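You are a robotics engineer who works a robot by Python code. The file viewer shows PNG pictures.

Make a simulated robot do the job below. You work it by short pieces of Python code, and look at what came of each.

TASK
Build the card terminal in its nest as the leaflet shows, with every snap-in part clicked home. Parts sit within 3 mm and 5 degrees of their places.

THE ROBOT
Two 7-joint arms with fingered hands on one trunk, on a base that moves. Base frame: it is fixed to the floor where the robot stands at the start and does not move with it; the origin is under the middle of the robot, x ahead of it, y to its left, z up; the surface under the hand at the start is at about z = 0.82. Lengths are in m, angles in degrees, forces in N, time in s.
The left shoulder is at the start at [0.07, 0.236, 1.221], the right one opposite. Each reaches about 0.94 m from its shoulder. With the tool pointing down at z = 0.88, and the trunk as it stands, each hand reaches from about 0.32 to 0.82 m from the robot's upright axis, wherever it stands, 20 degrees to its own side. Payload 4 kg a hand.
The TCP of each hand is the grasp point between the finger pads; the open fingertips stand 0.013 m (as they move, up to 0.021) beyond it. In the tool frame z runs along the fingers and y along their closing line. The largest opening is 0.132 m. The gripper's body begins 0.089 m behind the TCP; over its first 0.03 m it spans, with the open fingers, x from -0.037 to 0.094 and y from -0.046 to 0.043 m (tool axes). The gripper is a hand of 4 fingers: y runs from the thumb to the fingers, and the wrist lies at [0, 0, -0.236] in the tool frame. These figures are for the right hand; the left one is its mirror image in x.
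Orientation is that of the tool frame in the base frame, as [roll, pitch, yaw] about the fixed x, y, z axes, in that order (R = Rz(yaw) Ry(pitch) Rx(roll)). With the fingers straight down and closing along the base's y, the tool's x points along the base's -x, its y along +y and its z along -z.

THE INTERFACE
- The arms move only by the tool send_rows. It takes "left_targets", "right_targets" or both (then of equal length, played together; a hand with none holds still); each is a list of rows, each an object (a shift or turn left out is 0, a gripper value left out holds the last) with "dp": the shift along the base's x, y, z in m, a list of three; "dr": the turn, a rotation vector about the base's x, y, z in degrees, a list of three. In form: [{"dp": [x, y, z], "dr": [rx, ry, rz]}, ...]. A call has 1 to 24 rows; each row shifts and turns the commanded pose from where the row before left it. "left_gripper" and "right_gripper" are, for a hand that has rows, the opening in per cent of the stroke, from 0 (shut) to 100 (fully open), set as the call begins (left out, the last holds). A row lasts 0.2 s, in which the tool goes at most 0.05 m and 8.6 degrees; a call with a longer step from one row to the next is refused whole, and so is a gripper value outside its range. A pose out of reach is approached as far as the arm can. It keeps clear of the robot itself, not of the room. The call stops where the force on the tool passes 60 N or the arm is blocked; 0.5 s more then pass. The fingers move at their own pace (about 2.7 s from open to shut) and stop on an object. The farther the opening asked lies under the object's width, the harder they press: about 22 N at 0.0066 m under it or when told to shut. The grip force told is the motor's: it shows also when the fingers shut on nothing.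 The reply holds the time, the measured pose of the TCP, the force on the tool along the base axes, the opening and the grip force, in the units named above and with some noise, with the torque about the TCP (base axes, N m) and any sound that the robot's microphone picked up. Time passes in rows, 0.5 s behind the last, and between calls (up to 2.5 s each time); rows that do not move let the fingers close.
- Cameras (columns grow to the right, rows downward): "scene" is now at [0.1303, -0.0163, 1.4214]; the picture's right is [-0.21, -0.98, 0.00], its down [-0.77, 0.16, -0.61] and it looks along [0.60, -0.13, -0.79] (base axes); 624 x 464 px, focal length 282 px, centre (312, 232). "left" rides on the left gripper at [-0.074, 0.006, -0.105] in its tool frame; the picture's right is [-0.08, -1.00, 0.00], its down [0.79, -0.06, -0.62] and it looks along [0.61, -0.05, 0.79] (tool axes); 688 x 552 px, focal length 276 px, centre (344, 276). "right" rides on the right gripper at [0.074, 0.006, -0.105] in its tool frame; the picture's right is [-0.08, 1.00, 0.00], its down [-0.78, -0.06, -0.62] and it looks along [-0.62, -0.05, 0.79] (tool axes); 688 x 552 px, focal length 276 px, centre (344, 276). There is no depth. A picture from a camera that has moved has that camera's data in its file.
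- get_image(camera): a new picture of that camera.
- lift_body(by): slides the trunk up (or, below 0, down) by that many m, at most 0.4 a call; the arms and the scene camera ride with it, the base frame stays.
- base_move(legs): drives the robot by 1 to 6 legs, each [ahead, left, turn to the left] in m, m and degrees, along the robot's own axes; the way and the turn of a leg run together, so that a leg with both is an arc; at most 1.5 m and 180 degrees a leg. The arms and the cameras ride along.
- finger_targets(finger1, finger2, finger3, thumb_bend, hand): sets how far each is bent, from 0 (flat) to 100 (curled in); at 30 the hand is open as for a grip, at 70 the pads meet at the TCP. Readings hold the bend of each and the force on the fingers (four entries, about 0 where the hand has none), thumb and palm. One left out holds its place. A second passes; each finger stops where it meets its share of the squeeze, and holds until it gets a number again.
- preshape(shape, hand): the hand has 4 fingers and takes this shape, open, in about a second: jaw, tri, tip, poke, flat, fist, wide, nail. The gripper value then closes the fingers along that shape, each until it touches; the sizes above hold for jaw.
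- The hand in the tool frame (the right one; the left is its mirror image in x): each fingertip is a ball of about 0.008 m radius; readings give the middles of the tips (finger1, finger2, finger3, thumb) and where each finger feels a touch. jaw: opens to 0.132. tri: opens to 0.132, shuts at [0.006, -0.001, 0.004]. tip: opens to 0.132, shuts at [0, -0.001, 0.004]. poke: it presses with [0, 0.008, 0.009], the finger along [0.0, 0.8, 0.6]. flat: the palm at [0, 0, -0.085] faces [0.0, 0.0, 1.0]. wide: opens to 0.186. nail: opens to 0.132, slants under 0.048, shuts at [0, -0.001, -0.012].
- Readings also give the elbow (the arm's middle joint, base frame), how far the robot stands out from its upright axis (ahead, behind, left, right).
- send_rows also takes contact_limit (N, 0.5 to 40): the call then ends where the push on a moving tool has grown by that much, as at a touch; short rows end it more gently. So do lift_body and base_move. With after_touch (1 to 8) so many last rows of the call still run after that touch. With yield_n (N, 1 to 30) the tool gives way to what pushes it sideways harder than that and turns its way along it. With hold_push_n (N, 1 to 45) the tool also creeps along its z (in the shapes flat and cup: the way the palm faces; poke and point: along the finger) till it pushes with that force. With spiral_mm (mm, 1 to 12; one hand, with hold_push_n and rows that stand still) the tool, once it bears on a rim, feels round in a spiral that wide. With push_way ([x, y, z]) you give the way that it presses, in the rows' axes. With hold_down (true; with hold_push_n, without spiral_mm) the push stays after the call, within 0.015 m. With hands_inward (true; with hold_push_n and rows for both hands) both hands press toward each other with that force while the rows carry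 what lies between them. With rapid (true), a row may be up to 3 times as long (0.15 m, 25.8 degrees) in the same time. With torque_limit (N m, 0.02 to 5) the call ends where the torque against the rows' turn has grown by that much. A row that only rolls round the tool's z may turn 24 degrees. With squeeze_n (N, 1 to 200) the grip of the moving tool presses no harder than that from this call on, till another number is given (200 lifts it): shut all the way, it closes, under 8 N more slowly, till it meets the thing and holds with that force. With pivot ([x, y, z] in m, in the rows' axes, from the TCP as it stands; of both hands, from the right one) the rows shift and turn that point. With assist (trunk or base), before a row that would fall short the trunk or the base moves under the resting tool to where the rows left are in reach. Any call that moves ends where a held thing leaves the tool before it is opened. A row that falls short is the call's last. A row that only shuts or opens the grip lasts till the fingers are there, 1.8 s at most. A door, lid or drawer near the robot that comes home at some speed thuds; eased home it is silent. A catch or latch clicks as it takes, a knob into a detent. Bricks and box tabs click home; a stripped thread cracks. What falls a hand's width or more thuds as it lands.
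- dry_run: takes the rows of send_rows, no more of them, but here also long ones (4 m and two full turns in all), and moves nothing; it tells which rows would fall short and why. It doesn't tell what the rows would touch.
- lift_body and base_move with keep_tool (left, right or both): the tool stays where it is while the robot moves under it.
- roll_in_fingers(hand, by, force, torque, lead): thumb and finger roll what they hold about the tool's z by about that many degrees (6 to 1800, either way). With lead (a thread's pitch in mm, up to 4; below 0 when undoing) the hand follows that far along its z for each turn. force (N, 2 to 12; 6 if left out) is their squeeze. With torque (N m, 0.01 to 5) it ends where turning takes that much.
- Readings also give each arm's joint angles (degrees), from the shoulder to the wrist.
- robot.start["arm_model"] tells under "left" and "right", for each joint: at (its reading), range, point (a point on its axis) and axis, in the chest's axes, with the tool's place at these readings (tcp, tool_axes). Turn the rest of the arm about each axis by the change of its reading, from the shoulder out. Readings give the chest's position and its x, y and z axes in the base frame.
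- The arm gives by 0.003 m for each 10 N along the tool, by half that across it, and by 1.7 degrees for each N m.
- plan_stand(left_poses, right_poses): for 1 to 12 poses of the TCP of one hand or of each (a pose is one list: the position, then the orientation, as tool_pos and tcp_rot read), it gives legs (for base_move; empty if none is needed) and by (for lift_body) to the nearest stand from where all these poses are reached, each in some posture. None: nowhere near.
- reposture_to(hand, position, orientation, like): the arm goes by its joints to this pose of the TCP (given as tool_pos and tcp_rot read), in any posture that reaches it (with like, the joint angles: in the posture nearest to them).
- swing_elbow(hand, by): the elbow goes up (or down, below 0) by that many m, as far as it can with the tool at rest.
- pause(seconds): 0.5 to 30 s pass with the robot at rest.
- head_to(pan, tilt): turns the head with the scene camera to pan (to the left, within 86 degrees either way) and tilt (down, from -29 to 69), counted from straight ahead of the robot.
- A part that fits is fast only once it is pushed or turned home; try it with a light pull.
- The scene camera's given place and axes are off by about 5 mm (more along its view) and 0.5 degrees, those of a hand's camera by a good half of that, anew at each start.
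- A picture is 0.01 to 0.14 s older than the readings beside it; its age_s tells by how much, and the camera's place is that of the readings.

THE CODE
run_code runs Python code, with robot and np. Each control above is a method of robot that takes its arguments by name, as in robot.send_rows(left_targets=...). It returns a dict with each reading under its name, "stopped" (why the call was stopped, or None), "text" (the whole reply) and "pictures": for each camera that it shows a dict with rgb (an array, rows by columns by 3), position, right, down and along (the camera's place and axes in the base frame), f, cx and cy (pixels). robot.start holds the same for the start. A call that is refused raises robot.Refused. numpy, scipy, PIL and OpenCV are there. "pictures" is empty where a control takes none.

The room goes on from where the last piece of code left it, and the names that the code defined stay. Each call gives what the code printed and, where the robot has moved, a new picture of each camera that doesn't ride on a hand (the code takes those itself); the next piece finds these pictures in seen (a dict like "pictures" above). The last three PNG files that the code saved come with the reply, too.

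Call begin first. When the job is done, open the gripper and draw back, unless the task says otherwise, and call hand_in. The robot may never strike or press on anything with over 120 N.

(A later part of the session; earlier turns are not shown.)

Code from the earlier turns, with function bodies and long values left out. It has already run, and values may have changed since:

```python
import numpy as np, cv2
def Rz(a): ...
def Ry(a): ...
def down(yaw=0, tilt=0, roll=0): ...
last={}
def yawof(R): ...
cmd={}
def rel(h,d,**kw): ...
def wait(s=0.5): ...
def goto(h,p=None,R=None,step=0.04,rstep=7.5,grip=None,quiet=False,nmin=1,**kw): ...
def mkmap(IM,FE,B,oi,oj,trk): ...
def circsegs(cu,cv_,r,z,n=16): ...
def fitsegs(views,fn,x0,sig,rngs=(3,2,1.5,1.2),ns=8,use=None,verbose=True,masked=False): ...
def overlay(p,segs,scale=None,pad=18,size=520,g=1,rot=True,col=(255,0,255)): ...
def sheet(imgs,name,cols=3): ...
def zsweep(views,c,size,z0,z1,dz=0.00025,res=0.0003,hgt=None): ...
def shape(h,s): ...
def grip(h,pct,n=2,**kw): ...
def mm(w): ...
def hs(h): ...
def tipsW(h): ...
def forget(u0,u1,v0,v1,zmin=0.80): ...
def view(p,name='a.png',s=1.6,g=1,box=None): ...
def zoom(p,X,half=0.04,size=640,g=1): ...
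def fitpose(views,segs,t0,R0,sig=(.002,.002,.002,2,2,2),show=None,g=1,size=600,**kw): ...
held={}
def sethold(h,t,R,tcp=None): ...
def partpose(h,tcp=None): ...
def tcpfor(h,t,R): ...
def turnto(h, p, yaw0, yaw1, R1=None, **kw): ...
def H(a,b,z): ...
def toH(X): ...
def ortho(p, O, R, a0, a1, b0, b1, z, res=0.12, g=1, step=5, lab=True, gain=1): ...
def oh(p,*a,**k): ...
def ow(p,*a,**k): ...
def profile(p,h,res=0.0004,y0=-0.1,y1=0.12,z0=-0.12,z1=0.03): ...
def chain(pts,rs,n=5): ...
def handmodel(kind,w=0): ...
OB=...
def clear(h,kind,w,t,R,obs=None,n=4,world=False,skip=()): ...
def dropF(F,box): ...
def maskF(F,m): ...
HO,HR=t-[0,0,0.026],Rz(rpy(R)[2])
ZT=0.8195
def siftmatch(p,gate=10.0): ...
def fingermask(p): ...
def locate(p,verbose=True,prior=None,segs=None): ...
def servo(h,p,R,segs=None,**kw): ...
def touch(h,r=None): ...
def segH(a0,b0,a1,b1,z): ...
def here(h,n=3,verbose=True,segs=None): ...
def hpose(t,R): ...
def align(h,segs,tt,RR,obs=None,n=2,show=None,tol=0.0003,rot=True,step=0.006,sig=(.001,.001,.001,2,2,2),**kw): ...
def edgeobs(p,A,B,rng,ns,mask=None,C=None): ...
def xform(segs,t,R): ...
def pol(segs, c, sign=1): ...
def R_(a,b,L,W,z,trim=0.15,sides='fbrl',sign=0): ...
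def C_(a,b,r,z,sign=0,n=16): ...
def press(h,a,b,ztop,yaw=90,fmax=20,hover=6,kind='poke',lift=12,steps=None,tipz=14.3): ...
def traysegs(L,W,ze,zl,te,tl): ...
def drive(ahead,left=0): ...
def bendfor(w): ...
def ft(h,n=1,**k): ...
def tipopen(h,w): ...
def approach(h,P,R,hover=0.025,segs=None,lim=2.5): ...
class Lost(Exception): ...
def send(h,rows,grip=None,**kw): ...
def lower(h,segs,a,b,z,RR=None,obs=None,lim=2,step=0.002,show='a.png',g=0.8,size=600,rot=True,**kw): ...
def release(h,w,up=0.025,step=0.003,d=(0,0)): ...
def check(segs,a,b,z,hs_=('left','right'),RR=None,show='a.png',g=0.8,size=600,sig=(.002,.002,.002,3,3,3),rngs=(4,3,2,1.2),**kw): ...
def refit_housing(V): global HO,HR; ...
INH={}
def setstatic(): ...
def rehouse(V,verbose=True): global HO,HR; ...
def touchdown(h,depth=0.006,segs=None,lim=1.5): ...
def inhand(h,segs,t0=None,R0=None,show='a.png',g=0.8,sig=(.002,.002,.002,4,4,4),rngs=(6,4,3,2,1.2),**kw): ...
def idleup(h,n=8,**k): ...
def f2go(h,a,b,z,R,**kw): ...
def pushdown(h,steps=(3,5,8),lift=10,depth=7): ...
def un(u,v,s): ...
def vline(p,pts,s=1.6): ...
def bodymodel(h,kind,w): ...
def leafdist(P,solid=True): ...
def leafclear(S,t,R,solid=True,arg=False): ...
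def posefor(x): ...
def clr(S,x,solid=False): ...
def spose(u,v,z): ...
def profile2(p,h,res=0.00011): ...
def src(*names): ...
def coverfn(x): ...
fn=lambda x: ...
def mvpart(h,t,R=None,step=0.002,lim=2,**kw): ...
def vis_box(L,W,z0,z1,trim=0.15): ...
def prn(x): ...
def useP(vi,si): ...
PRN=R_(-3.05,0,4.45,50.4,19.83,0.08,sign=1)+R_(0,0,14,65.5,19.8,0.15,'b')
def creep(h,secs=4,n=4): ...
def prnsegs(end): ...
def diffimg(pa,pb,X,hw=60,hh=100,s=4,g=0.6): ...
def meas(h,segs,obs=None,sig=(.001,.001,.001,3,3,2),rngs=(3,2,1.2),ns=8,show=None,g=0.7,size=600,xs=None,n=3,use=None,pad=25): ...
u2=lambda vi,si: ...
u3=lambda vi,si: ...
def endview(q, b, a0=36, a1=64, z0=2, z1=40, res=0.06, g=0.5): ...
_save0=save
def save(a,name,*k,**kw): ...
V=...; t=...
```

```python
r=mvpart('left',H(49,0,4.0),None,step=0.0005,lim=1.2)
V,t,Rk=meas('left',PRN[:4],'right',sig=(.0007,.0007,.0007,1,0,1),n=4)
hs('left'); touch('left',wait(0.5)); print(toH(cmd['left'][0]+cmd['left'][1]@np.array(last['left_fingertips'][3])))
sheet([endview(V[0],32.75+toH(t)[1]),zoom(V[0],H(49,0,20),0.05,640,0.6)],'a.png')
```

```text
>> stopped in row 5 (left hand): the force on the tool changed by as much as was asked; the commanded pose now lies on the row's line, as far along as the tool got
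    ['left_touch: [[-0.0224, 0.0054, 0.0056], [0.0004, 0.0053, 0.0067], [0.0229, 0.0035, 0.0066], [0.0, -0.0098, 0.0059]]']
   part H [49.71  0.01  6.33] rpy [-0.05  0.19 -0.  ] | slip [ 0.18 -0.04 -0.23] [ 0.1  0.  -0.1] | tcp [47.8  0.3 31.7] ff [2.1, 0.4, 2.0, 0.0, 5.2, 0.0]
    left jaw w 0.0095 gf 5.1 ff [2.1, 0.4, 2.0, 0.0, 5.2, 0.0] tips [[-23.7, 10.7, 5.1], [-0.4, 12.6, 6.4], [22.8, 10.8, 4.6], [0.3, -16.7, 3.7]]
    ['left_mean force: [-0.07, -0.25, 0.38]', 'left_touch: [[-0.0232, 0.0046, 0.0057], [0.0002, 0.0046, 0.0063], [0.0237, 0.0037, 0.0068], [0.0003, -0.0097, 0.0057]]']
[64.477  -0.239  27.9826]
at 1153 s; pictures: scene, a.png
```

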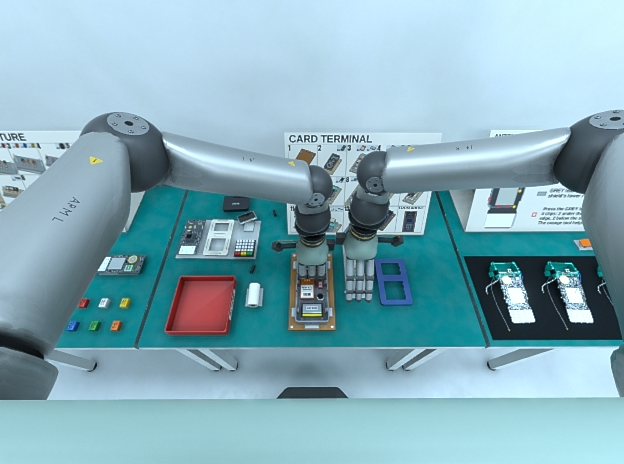

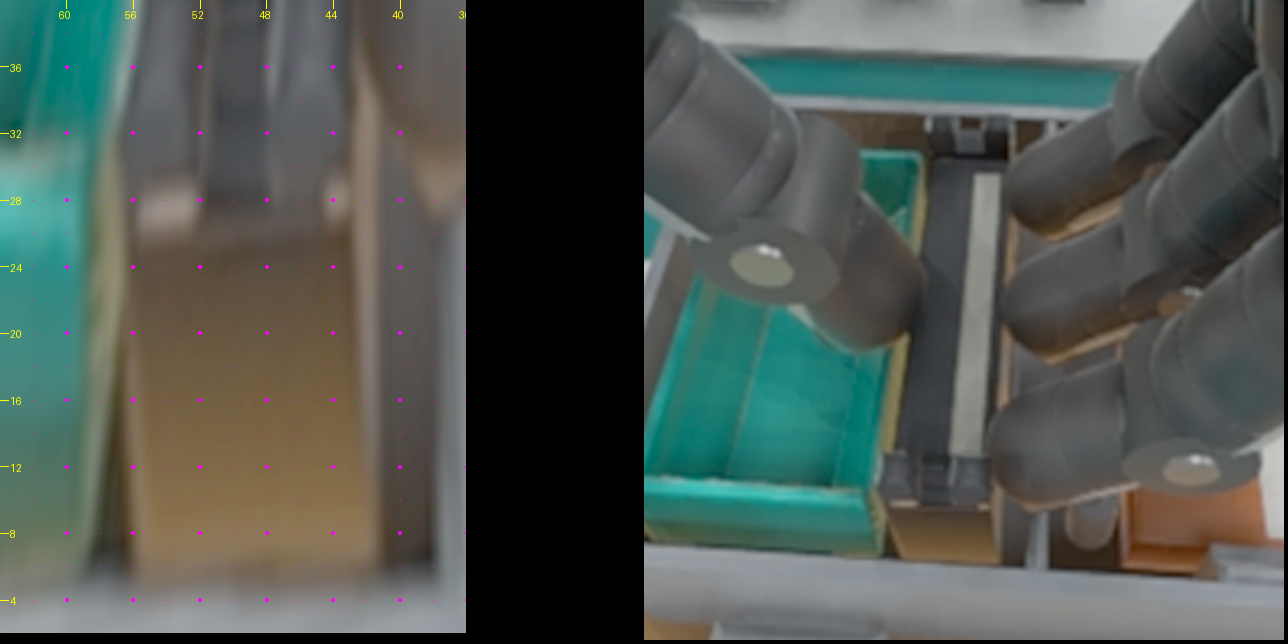

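```python
for i in range(2):
    r=mvpart('left',H(48.9,0,5.2-i),None,step=0.0005,lim=2)
    V,t,Rk=meas('left',PRN[:4],'right',sig=(.0007,.0007,.0007,1,0,1),n=4)
    hs('left'); touch('left',wait(0.5)); print(toH(cmd['left'][0]+cmd['left'][1]@np.array(last['left_fingertips'][3])))
    if not r['ok']: break
sheet([endview(V[0],32.75+toH(t)[1]),zoom(V[0],H(49,0,20),0.05,640,0.6)],'a.png')
```

```text
part H [49.15  0.45  5.86] rpy [0.02 0.1  0.05] | slip [-0.04  0.02 -0.02] [0.1 0.  0. ] | tcp [47.2  0.7 31.3] ff [2.1, 0.5, 1.7, 0.1, 6.8, 0.0]
    left jaw w 0.0095 gf 5.0 ff [2.1, 0.5, 1.7, 0.1, 6.8, 0.0] tips [[-23.7, 10.7, 5.1], [-0.4, 12.6, 6.4], [22.5, 10.5, 6.0], [0.3, -16.7, 3.7]]
    ['left_mean force: [1.9, -0.3, 1.93]', 'left_touch: [[-0.0232, 0.0048, 0.0053], [-0.0001, 0.0056, 0.0067], [0.0233, 0.0035, 0.0066], [0.0001, -0.0114, 0.0068]]']
[63.9163  0.1929 27.5526]
   >> stopped in row 3 (left hand): the force on the tool changed by as much as was asked; the commanded pose now lies on the row's line, as far along as the tool got
    ['left_touch: [[-0.0227, 0.0048, 0.0044], [0.0004, 0.0047, 0.006], [0.0225, 0.0036, 0.0059], [-0.0001, -0.0114, 0.0069]]']
   part H [49.58  0.4   5.91] rpy [ 0.24  0.1  -0.2 ] | slip [-0.11  0.26  0.31] [ 0.2  0.  -0.2] | tcp [47.8  0.4 31. ] ff [1.9, 0.5, 1.8, 0.0, 6.0, 0.0]
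    left jaw w 0.0096 gf 5.7 ff [1.9, 0.5, 1.8, 0.0, 6.0, 0.0] tips [[-23.7, 10.7, 5.1], [-0.4, 12.6, 6.4], [22.5, 10.5, 6.0], [-0.1, -15.9, 3.6]]
    ['left_mean force: [0.33, -0.04, 1.25]', 'left_touch: [[-0.0229, 0.0045, 0.005], [0.0005, 0.0052, 0.0057], [0.0232, 0.0032, 0.0059], [-0.0003, -0.0101, 0.0074]]']
[63.668   0.2927 27.4009]
at 1158 s; pictures: scene, a.png
```

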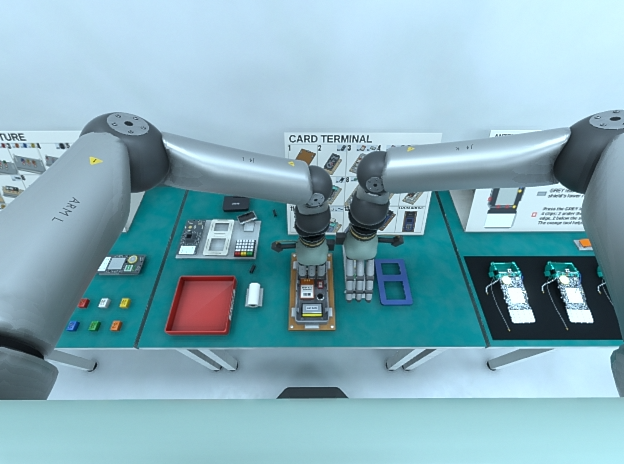

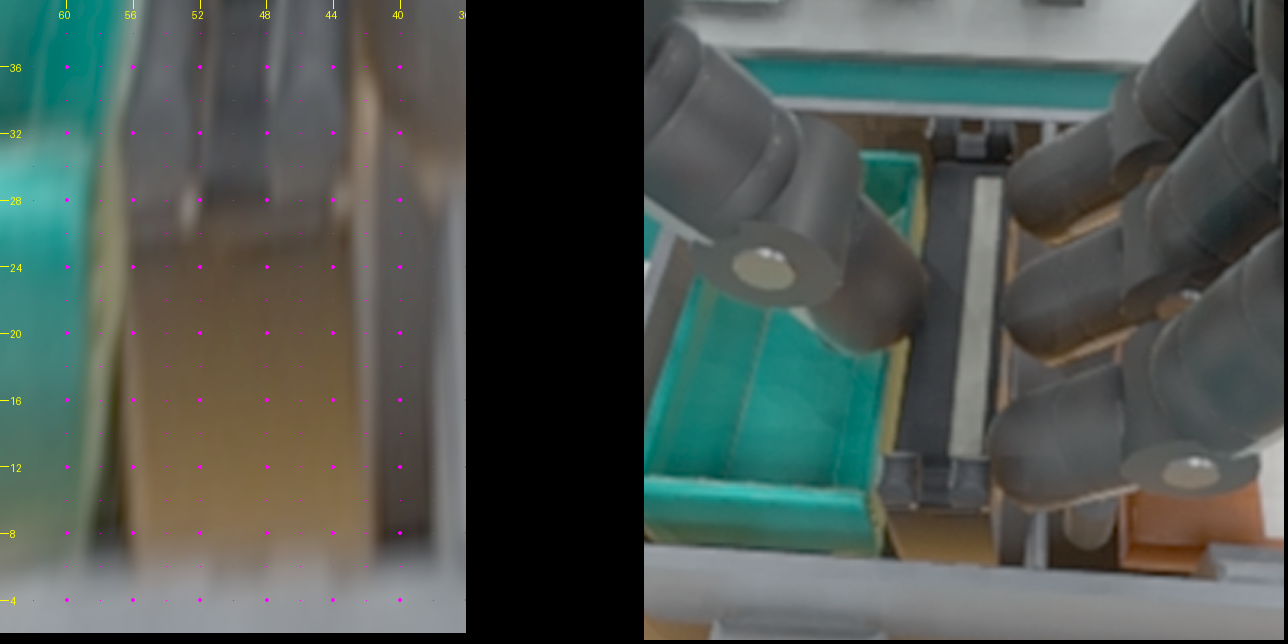

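```python
r=grip('left',mm(16),4); hs('left'); touch('left',r)
V=[here('left',4,False),here('right',4,False)]
t,Rk=fitpose(V,PRN[:4],H(49,0,2.5),HR,sig=(.002,.002,.002,2,0,2),rngs=(5,3,2,1.2)); print(toH(t))
sheet([endview(V[0],32.75+toH(t)[1]),overlay(V[0],xform(PRN,t,Rk),g=0.6,size=640,pad=40),overlay(V[1],xform(PRN,t,Rk),g=0.6,size=640,pad=40)],'a.png')
```

```text
left jaw w 0.0148 gf 0.2 ff [0.1, 0.1, 1.3, 0.0, 0.6, 0.1] tips [[-22.7, 13.5, 5.4], [-0.5, 14.9, 5.7], [23.1, 14.2, 4.4], [-0.2, -18.1, 4.2]]
    ['left_mean force: [0.72, -0.31, 1.02]', 'left_touch: [-, -, [0.0245, 0.0191, 0.0108], [0.001, -0.0123, 0.0112]]']
pose [0.6381 0.0694 0.8325] [-0.23 -0.    0.17] moved [0.3  0.4  0.67] [-0.23  0.    0.37]
[49.3009  0.3989  3.169 ]
at 1161 s; pictures: scene, a.png
```

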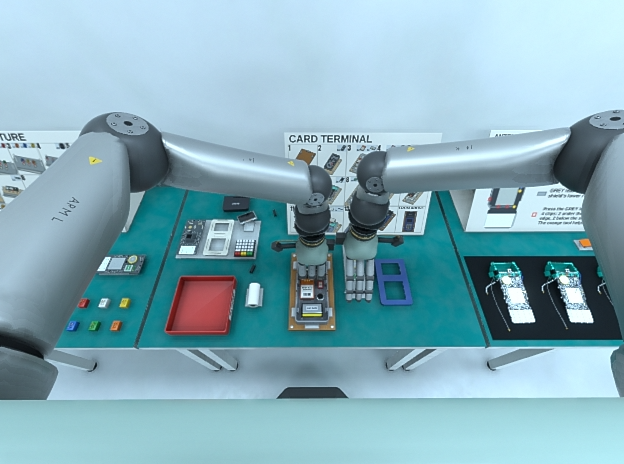

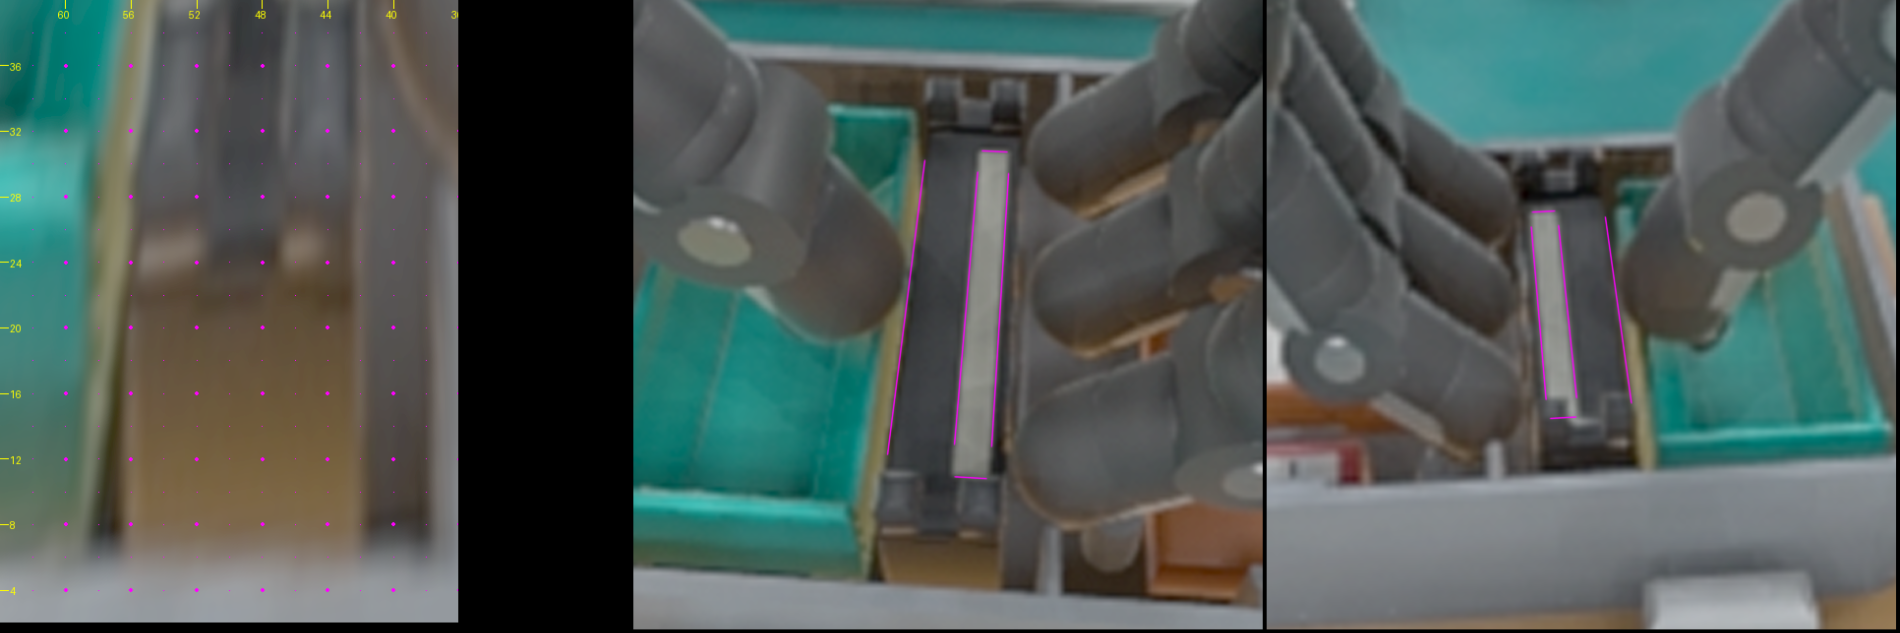

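```python
r=rel('left',[0,0,0.045],step=0.004,contact_limit=4,quiet=True); print(r['ok'])
shape('left','poke'); wait(1); hs('left')
ty=last['left_fingertips'][3][1]*1e3
ok=press('left',49.2+ty*0.7+0.5,0,22.8,steps=[3,5,8],lift=25)
V=[here('left',4,False),here('right',4,False)]
t,Rk=fitpose(V,PRN[:4],H(49,0,2.5),HR,sig=(.002,.002,.002,2,0,2),rngs=(5,3,2,1.2),show='a.png',g=0.6); print(toH(t))
```

```text
True
    left poke w 0.0003 gf 0.1 ff [0.0, 0.1, 0.0, 0.0, 0.0, 0.1] tips [[-23.0, 11.4, -33.0], [0.0, 11.2, -32.6], [23.2, 11.1, -33.0], [-0.6, 0.6, 3.8]]
   >> stopped in row 7 (left hand): the force on the tool changed by as much as was asked; the commanded pose now lies on the row's line, as far along as the tool got
touch at [49.9  0.4 38.2] tip z 23.9
    ['left_touch: [-, -, -, [0.0009, 0.0034, 0.014]]']
F 3 tcp [50.4  0.  38.4] force [1.3 0.7 2.4] ff [0.1, 0.0, 0.1, 0.0, 3.0, 0.1] thumb [0.0003, -0.0002, 0.004]
    ['left_mean force: [0.4, 0.42, 2.5]', 'left_touch: [-, -, -, [0.0012, 0.0031, 0.0152]]']
   >> heard: snap
F 5 tcp [50.6 -0.  38.3] force [ 0.1 -0.9  5.5] ff [0.0, 0.0, 0.1, 0.1, 5.4, 0.0] thumb [0.0003, -0.0005, 0.0029]
    ['left_mean force: [0.43, -0.33, 4.32]', 'left_touch: [-, -, -, [0.0003, 0.0028, 0.0139]]']
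clicked True
pose [0.6379 0.069  0.8326] [-0.01  0.    0.41] moved [0.08 0.06 0.8 ] [-0.01  0.    0.61]
[49.0773  0.0579  3.304 ]
at 1178 s; pictures: scene, a.png
```

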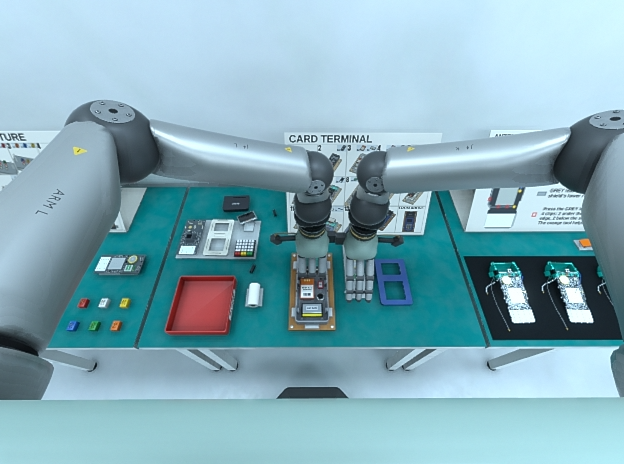

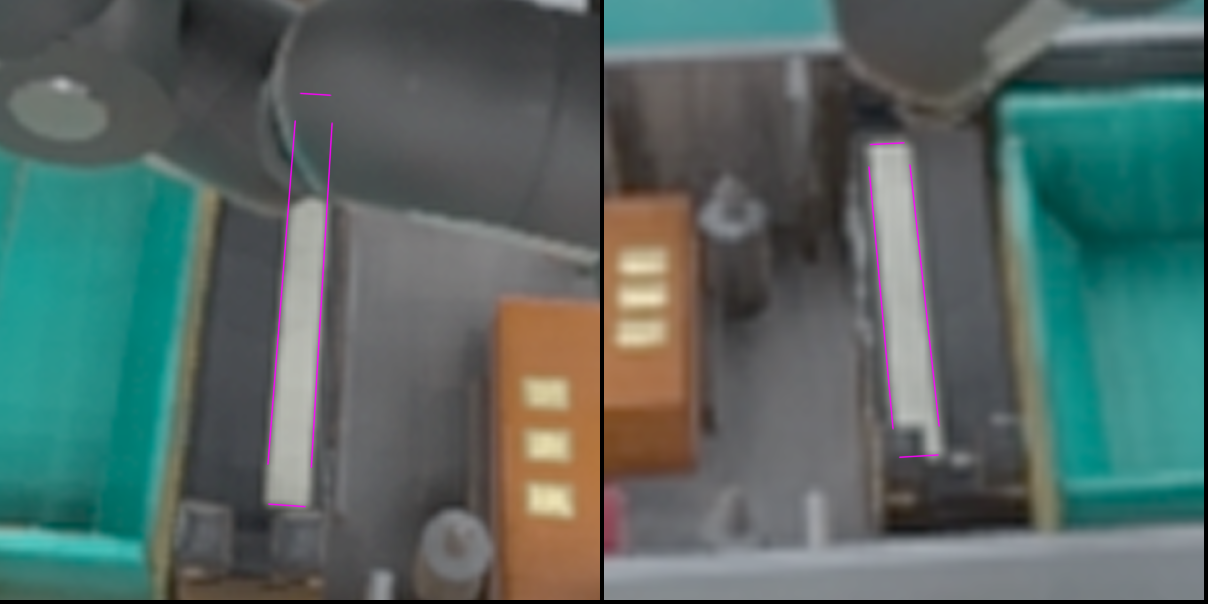

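```python
OB.update({'prn':(42,56,-32.8,32.8,3,23.1),'forkL':(42,56,28.4,32.8,3,31),'forkR':(42,56,-32.8,-28.4,3,31)})
INH['prn']=xform(PRN[:4],toH(t)/1e3,HR.T@Rk); setstatic()
forget(0.63,0.72,0.165,0.215)
goto('left',H(40,100,75),down(90),step=0.03); shape('left','jaw'); shape('left','wide')
K1=[]
for P,yw in (([0.649,0.215,0.875],70),([0.675,0.232,0.875],160),([0.66,0.26,0.88],225),([0.635,0.23,0.878],20)):
    r=goto('left',P,down(yw),step=0.03,contact_limit=None) if False else goto('left',P,down(yw),step=0.03); K1.append(here('left',6))
sheet([zoom(q,[0.649,0.238,0.824],0.02,700,0.45) for q in K1],'a.png',2)
```

```text
left t=1179.8 pos [0.6283 0.1687 0.9047] rot [-0.2  0.3 89.8] F [ 0.   0.3 -0.3] w 0.0003 gf 0.0 stop None
left t=1182.7 pos [0.6497 0.2152 0.8751] rot [-0.3  0.2 70. ] F [-0.9  0.2  0.2] w 0.1857 gf 0.0 stop None
left loc: pts 47/52 edges 113 corr [ 0.6 -0.3 -0.2] sd [0.15 0.14 0.15] tcp [0.649  0.2144 0.8757] [-0.24  0.27 70.01]
left t=1186.1 pos [0.6734 0.2323 0.8747] rot [  0.4  -0.2 160.4] F [ 0.3 -0.3  1. ] w 0.1857 gf 0.0 stop None
left loc: pts 80/88 edges 24 corr [ 0.8  1.4 -1.2] sd [0.07 0.11 0.07] tcp [0.6742 0.2334 0.8734] [  0.18  -0.12 160.14]
left t=1188.8 pos [0.6595 0.2592 0.8793] rot [   0.     0.1 -134.9] F [-0.6  0.3 -0.8] w 0.1857 gf 0.1 stop None
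left loc: pts 37/54 edges 1 corr [0.6 0.7 0.4] sd [0.15 0.16 0.18] tcp [0.66   0.2599 0.8798] [  -0.1     0.   -134.99]
   >> left hand out of reach, approached as far as the arm can: row 11 (row 11: joint 5, 7 at its end (1 is at the shoulder); short by 0.004 m and 8.0 degrees)
left t=1191.9 pos [0.6498 0.2465 0.877 ] rot [ -0.3  -0.3 -61.3] F [-0.6 -0.3 -0.1] w 0.1857 gf 0.2 stop None
left loc: pts 4/6 edges 8 corr [-1.2  0.   0. ] sd [0.21 0.13 0.23] tcp [0.6487 0.2464 0.877 ] [ -0.31  -0.1  -61.39]
at 1192 s; pictures: scene, a.png
```

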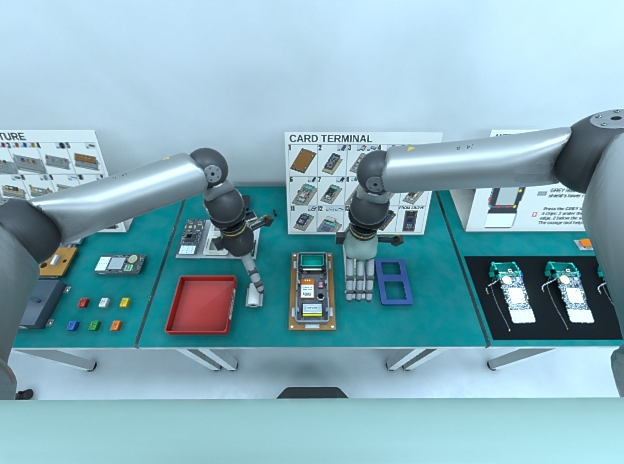

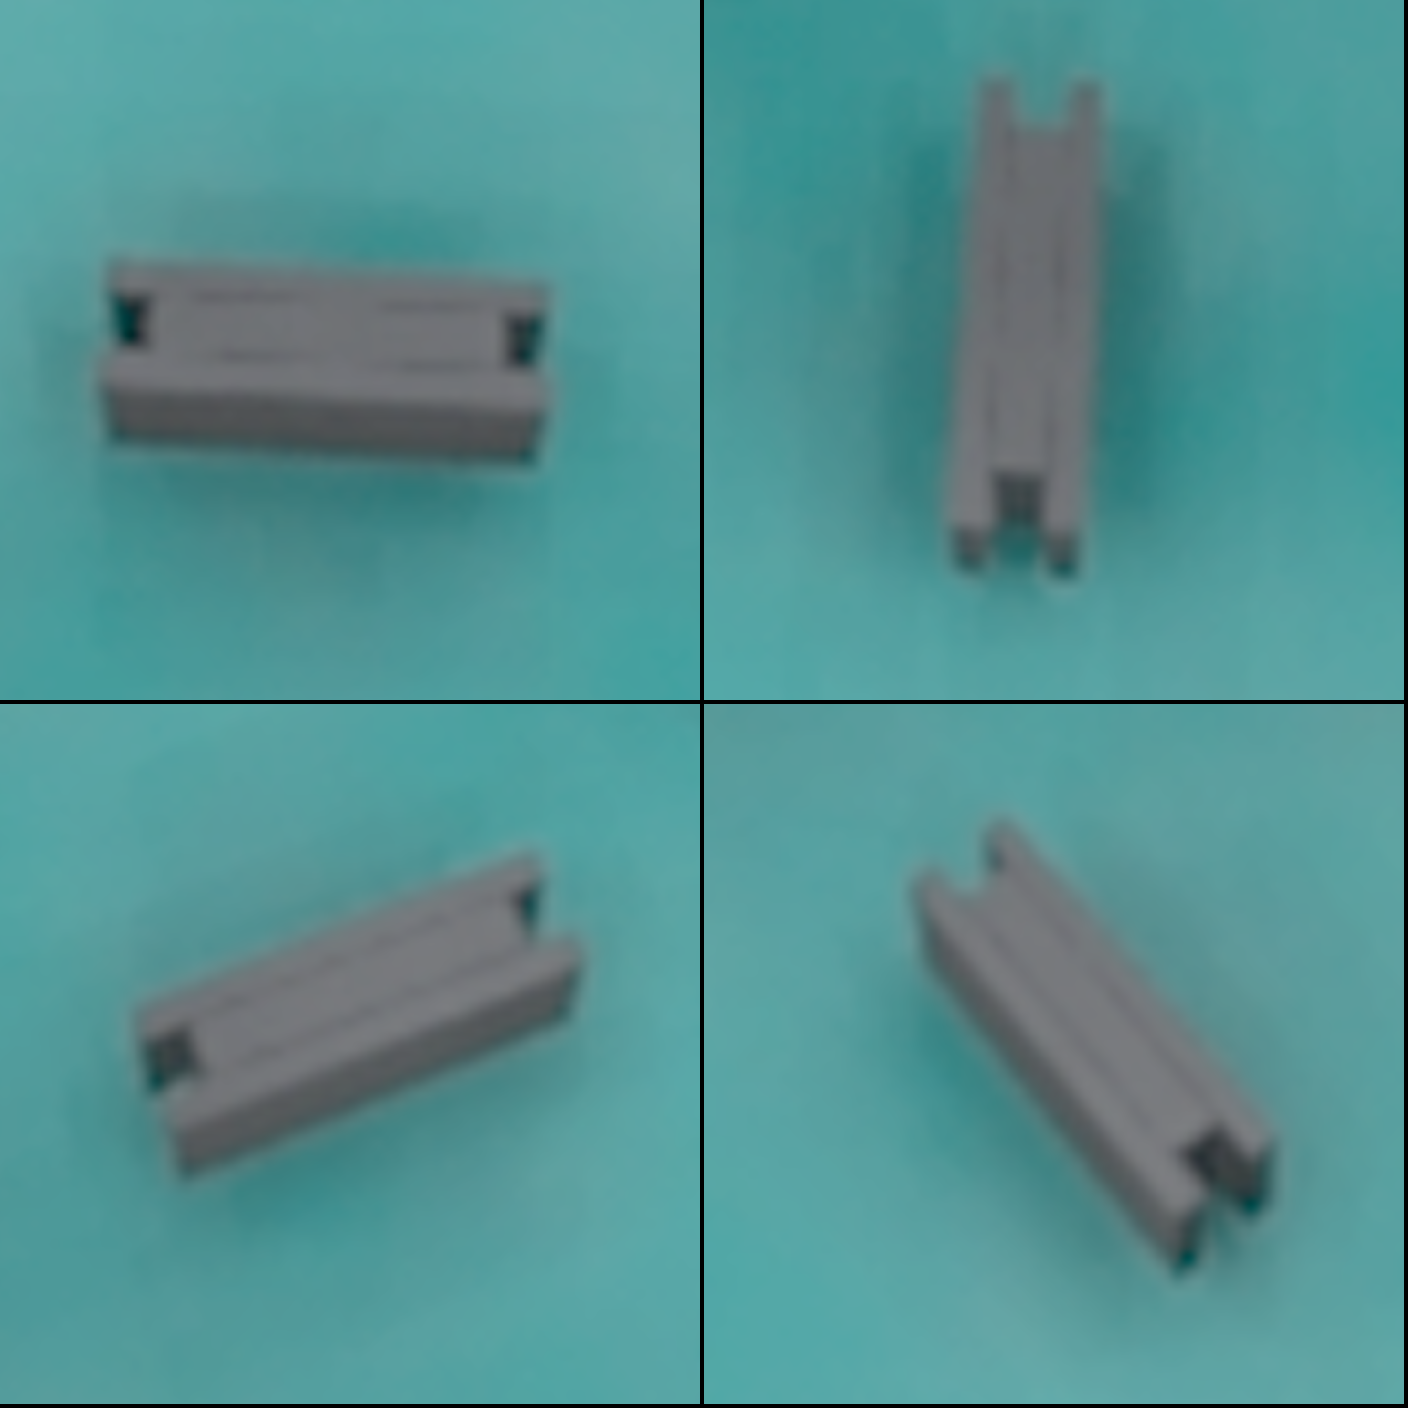

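```python
code='''
def uyaw(h,R=None):
    y=yawof(cmd[h][1] if R is None else R)[2]; lo=-55 if h=='left' else -100
    return (y-lo)%360+lo
def gy(h,P,yaw,tilt=0,roll=0,**kw):
    y0=uyaw(h); p0=cmd[h][0].copy(); n=int(abs(yaw-y0)//120)+1; P=np.array(P,float)
    for i in range(1,n+1):
        r=goto(h,p0+(P-p0)*i/n,down(y0+(yaw-y0)*i/n,tilt,roll),**kw)
        if not r['ok']: break
    return r
def keysegs(L,W,Hk,gw,gd):
    P=lambda a,b,z=Hk:np.array([a,b,z])/1e3; s=[]
    for e in (1,-1):
        s.append((P(-L*.42,e*W/2),P(L*.42,e*W/2)))
    for e in (1,-1):
        s.append((P(-L*.42,e*W/2,0),P(L*.42,e*W/2,0)))
    for e in (1,-1):
        s.append((P(e*(L/2-gd),-gw*.3),P(e*(L/2-gd),gw*.3)))
        for f in (1,-1):
            s.append((P(e*L/2,f*(gw/2+.5)),P(e*L/2,f*(W/2-.5))))
            s.append((P(e*(L/2-.4),f*gw/2),P(e*(L/2-gd+.4),f*gw/2)))
    return s
def keyuse(V,t,R):
    C=[R.T@(q['position']-t)*1e3 for q in V]
    return lambda vi,si: (C[vi][1]>15 if si==2 else C[vi][1]<-15 if si==3 else True)
'''
open('lib22.py','w').write(code); exec(code)
gy('left',[0.655,0.23,0.885],160,step=0.03)
fn=lambda x:xform(keysegs(*x[3:]),np.array([x[0],x[1],ZT]),Rz(x[2]))
x0=[0.6495,0.2375,-20,24.5,7.3,8.5,3.2,2.3]; us=keyuse(K1,np.array([0.649,0.238,ZT]),Rz(-20))
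x=fitsegs(K1,fn,x0,[.002,.002,3,0,0,2,0,0],rngs=(4,3,2),ns=3,use=us)
x=fitsegs(K1,fn,x,[.002,.002,3,1,1,2,.5,.5],rngs=(2,1.5,1.2),ns=3,use=us); kx=x.copy()
sheet([overlay(q,fn(x),g=0.45,size=700,pad=8) for q in K1],'a.png',2)
```

```text
left t=1194.7 pos [0.6525 0.2374 0.883 ] rot [  -0.2   -0.2 -131.2] F [ 0.2 -0.9 -0.2] w 0.1857 gf 0.0 stop None
left t=1197.1 pos [0.6562 0.2285 0.8852] rot [  0.1  -0.3 159.7] F [ 0.   1.3 -0.6] w 0.1857 gf 0.2 stop None
fit [  0.65039   0.23783 -18.52009  24.5       7.3       8.17673   3.2       2.3    ] sd [0.00006 0.00004 0.18951 0.      0.      0.10232 0.      0.     ] med|r| 0.82 n=135
fit [  0.65048   0.23782 -18.62083  25.34244   7.32493   8.2997    3.14091   2.69704] sd [0.00004 0.00004 0.19695 0.0989  0.13053 0.11892 0.08812 0.08754] med|r| 0.25 n=93
at 1197 s; pictures: scene, a.png
```

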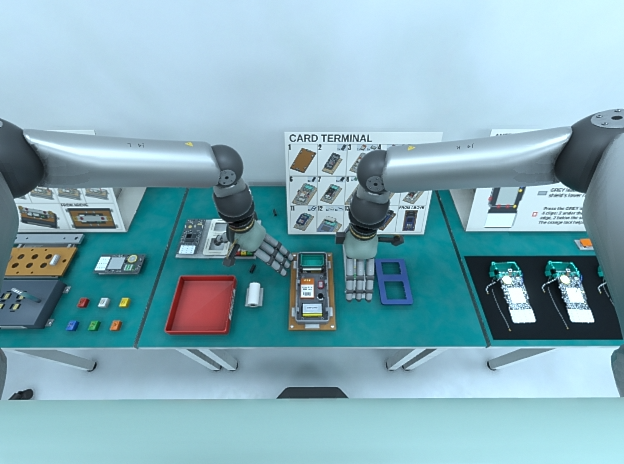

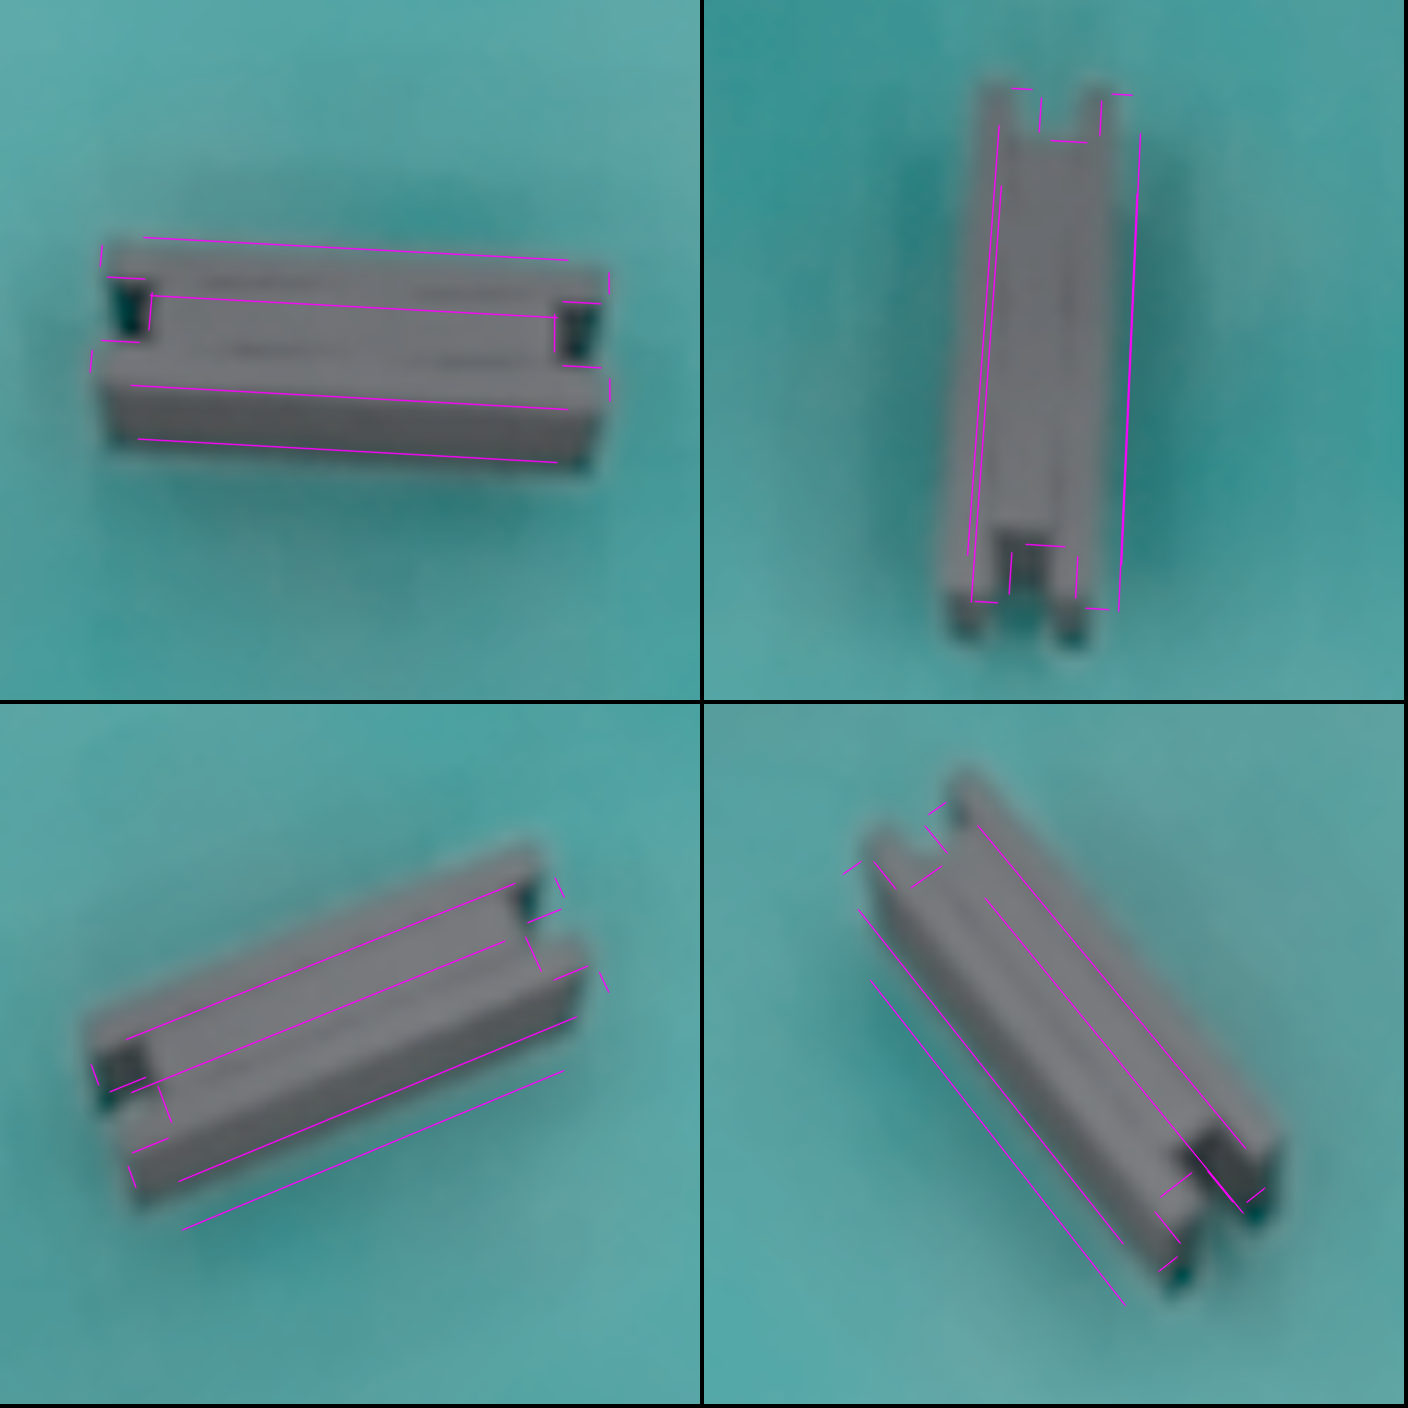

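```python
x0=[0.650,0.2392,-19,25,7.2,10,3.1,2.6]
x=fitsegs(K1,fn,x0,[.002,.002,3,0,0,2,0,0],rngs=(3,2,1.5),ns=3,use=us)
x=fitsegs(K1,fn,x,[.002,.002,3,1,1,2,.5,.5],rngs=(2,1.5,1.2),ns=3,use=us); kx=x.copy()
sheet([overlay(q,fn(x),g=0.45,size=700,pad=8) for q in K1],'a.png',2)
```

```text
fit [  0.65053   0.23898 -18.47229  25.        7.2      11.08796   3.1       2.6    ] sd [0.00004 0.00003 0.18854 0.      0.      0.09933 0.      0.     ] med|r| 0.34 n=153
fit [  0.65055   0.23899 -18.34714  24.78755   6.97579  10.97045   2.97087   2.71539] sd [0.00004 0.00004 0.21812 0.12343 0.11055 0.1016  0.09051 0.08326] med|r| 0.35 n=150
at 1197 s; pictures: a.png
```

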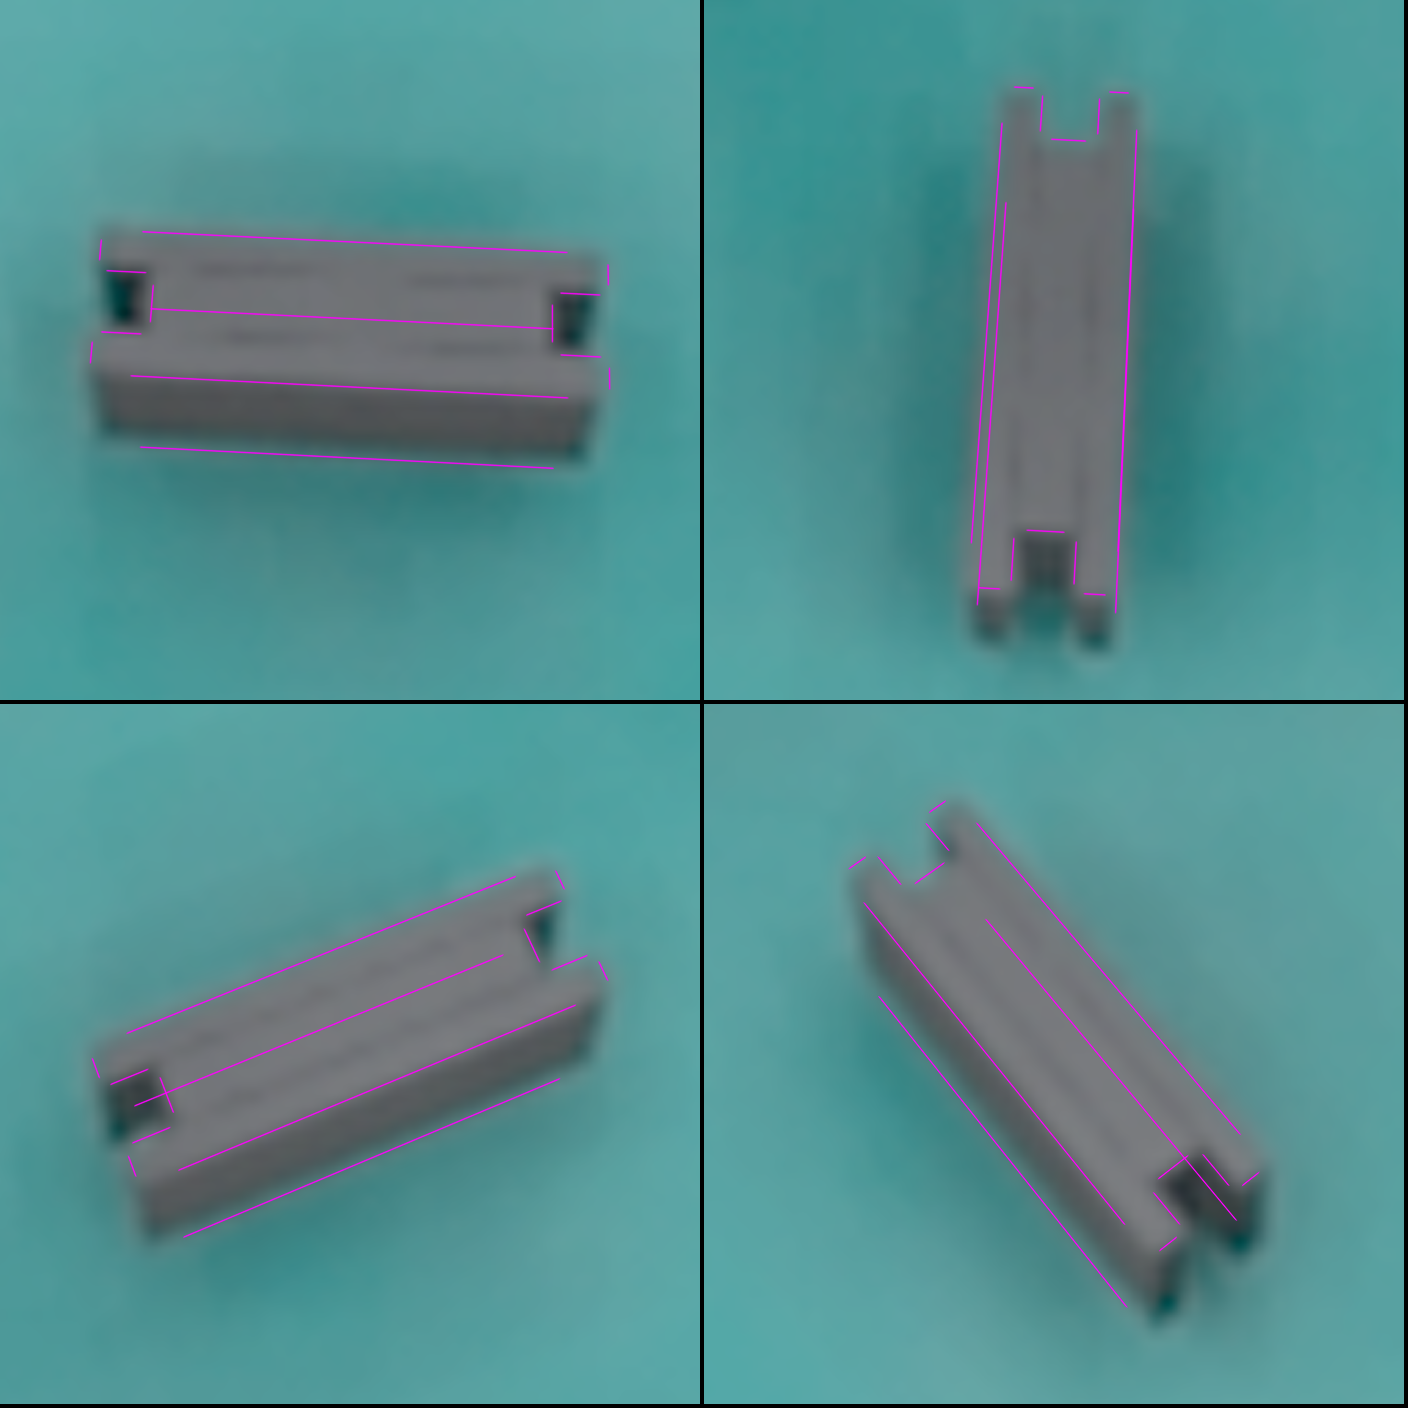

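```python
KEY=keysegs(24.6,7.0,9.6,3.0,2.7); KEYT=KEY[:2]+KEY[4:]
Pk=np.array([kx[0],kx[1],ZT+kx[5]/1e3-0.0096]); Rk=Rz(kx[2]); KS=xform(KEYT,Pk,Rk)
Rg=down(180+kx[2],0,2.5)
goto('left',[Pk[0],Pk[1],0.875],Rg,step=0.02,quiet=True)
tipopen('left',17); hs('left')
p,ok=approach('left',[Pk[0],Pk[1],0.8385],Rg,hover=0.02,segs=KS)
save(overlay(p,KS,g=0.45,size=900,pad=35),'a.png')
```

```text
left tip w 0.0174 gf 0.0 ff [0.1, 0.0, 0.0, 0.0, 0.0, 0.0] tips [[-22.6, 101.1, -11.0], [0.2, 16.0, 4.7], [22.9, 103.5, -13.1], [-0.1, -18.5, 2.3]]
left loc: pts 33/38 edges 50 corr [ 0.5  0.  -0.4] sd [0.09 0.09 0.08] tcp [0.6507 0.2387 0.8586] [  2.82  -0.09 161.43]
approach ok True err [-0.02 -0.17 -0.53] sd [0.12 0.1  0.13]
    left tip w 0.0174 gf 0.0 ff [0.0, 0.1, 0.0, 0.0, 0.0, 0.1] tips [[-23.4, 103.7, -13.0], [0.2, 16.0, 4.7], [22.9, 103.5, -13.1], [-0.1, -18.5, 2.3]]
at 1209 s; pictures: scene, a.png
```

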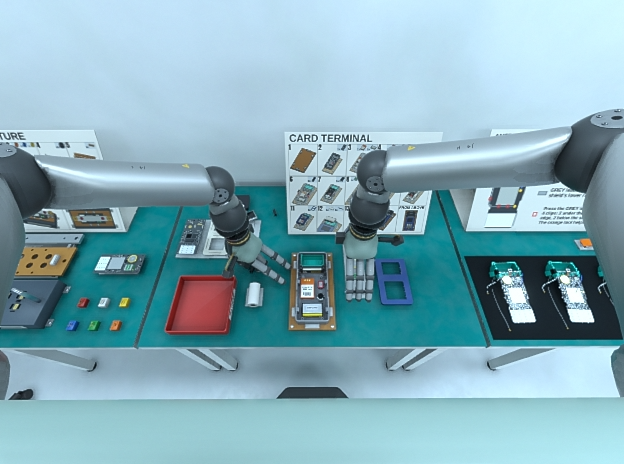

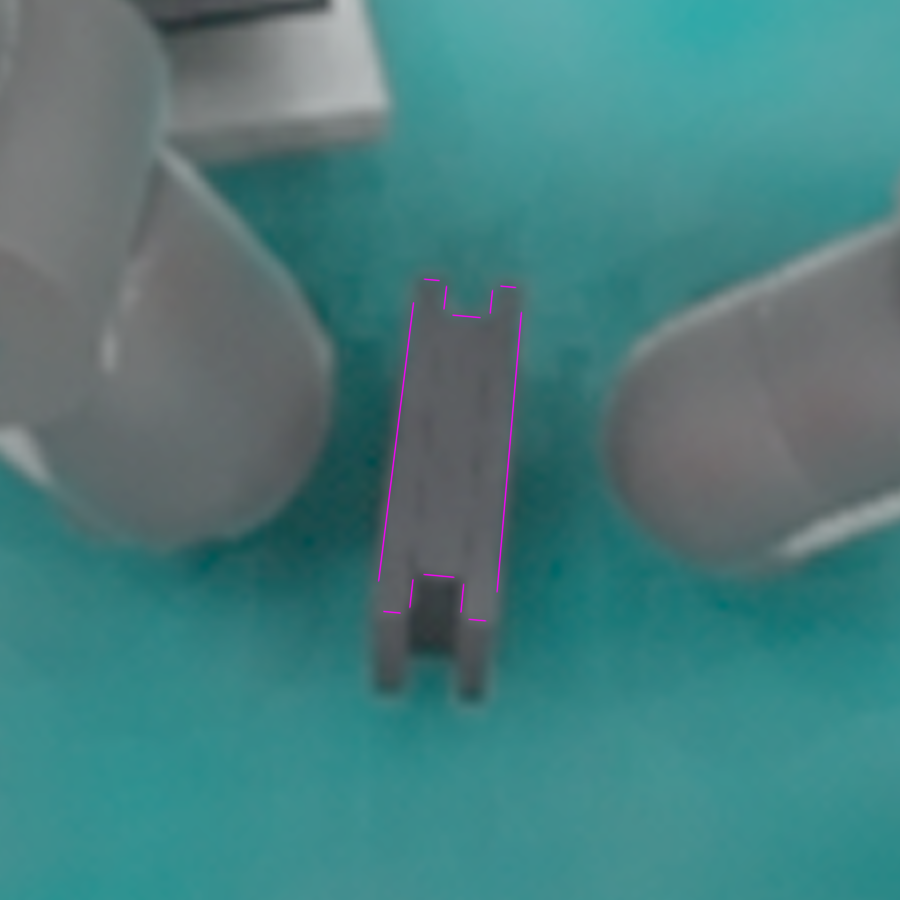

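```python
p=touchdown('left',0.006,segs=KS,lim=1.5); hs('left'); print('key top above ZT',kx[5])
```

```text
>> stopped in row 7 (left hand): the force on the tool changed by as much as was asked; the commanded pose now lies on the row's line, as far along as the tool got
stopped
    []
   tcp above bench 16.0
    left tip w 0.018 gf 0.1 ff [0.1, 0.0, 0.0, 0.0, 0.1, 0.0] tips [[-23.4, 103.7, -13.0], [0.2, 16.0, 4.7], [22.9, 103.5, -13.1], [-0.1, -18.5, 2.3]]
key top above ZT 10.970447556497254
at 1211 s; pictures: scene
```

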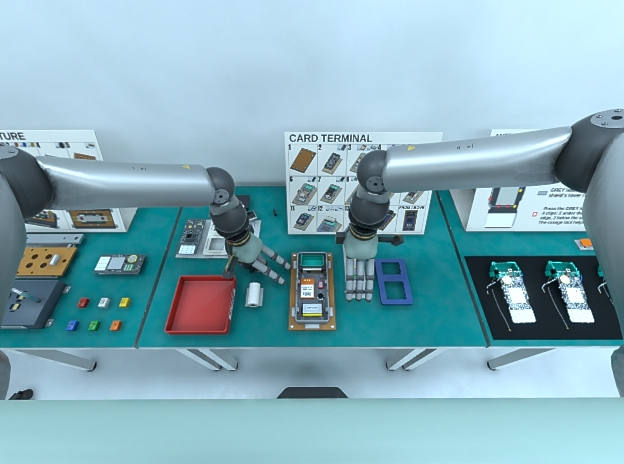

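```python
sethold('left',Pk,Rk)
r=grip('left',0,5,squeeze_n=5); hs('left'); touch('left',r)
r=rel('left',[0,0,0.004],step=0.001,quiet=True); idleup('left'); hs('left')
def keyend(e,L=24.6,W=7.0,Hk=9.6,gw=3.0):
    P=lambda a,b,z:np.array([a,b,z])/1e3
    return [(P(e*L/2,f*w/2,1),P(e*L/2,f*w/2,Hk-1.5)) for f in (1,-1) for w in (W,gw)]
KN=KEYT+keyend(-1)
V,t,Rk2=meas('left',KN,ns=3,sig=(.001,.001,.0007,4,3,3),n=5); print(held['left'][0]*1e3); pa=V[0]
r=wait(4); touch('left',r)
V,t,Rk2=meas('left',KN,ns=3,sig=(.001,.001,.0007,4,3,3),n=5); print(held['left'][0]*1e3)
sheet([overlay(V[0],xform(KN,t,Rk2),g=0.45,size=800,pad=20),diffimg(pa,V[0],t+[0,0,0.008],50,50,8)[1]],'a.png')
```

```text
left tip w 0.0035 gf 4.7 ff [0.0, 4.7, 0.0, 0.1, 4.7, 0.0] tips [[-23.4, 82.5, 1.3], [0.1, 8.9, 4.5], [22.8, 84.9, 1.2], [-0.3, -10.5, 3.6]]
    ['left_mean force: [-0.02, -0.1, 0.03]', 'left_touch: [-, [0.0001, 0.0038, 0.0052], -, [-0.0004, -0.0046, 0.0037]]']
   idle z [-0.0126 -0.0123] calls 3
    left fingers w 0.1024 gf 4.2 ff [0.0, 4.8, 0.0, 0.1, 4.7, 0.0] tips [[-23.0, 103.2, -12.6], [0.1, 8.9, 4.5], [23.2, 103.5, -12.3], [-0.3, -10.5, 3.6]]
   part H [ 61.21 169.51  -4.23] rpy [  0.93  -0.82 -18.19] | slip [ 0.04 -0.17  0.57] [ 0.6 -1.1 -0. ] | tcp [ 61.5 169.6   9.9] ff [0.1, 4.7, 0.0, 0.0, 4.7, 0.0]
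[-0.2942 -0.4747 14.0836]
    ['left_mean force: [0.04, 0.12, -0.02]', 'left_touch: [-, [-0.0004, 0.0032, 0.0055], -, [0.0, -0.0041, 0.0037]]']
   part H [ 61.02 169.56  -3.96] rpy [  1.    -0.84 -18.27] | slip [-0.17  0.03  0.27] [ 0.1 -0.  -0.1] | tcp [ 61.5 169.6   9.9] ff [0.0, 4.7, 0.1, 0.0, 4.7, 0.1]
[-0.4676 -0.4347 13.8123]
at 1222 s; pictures: scene, a.png
```

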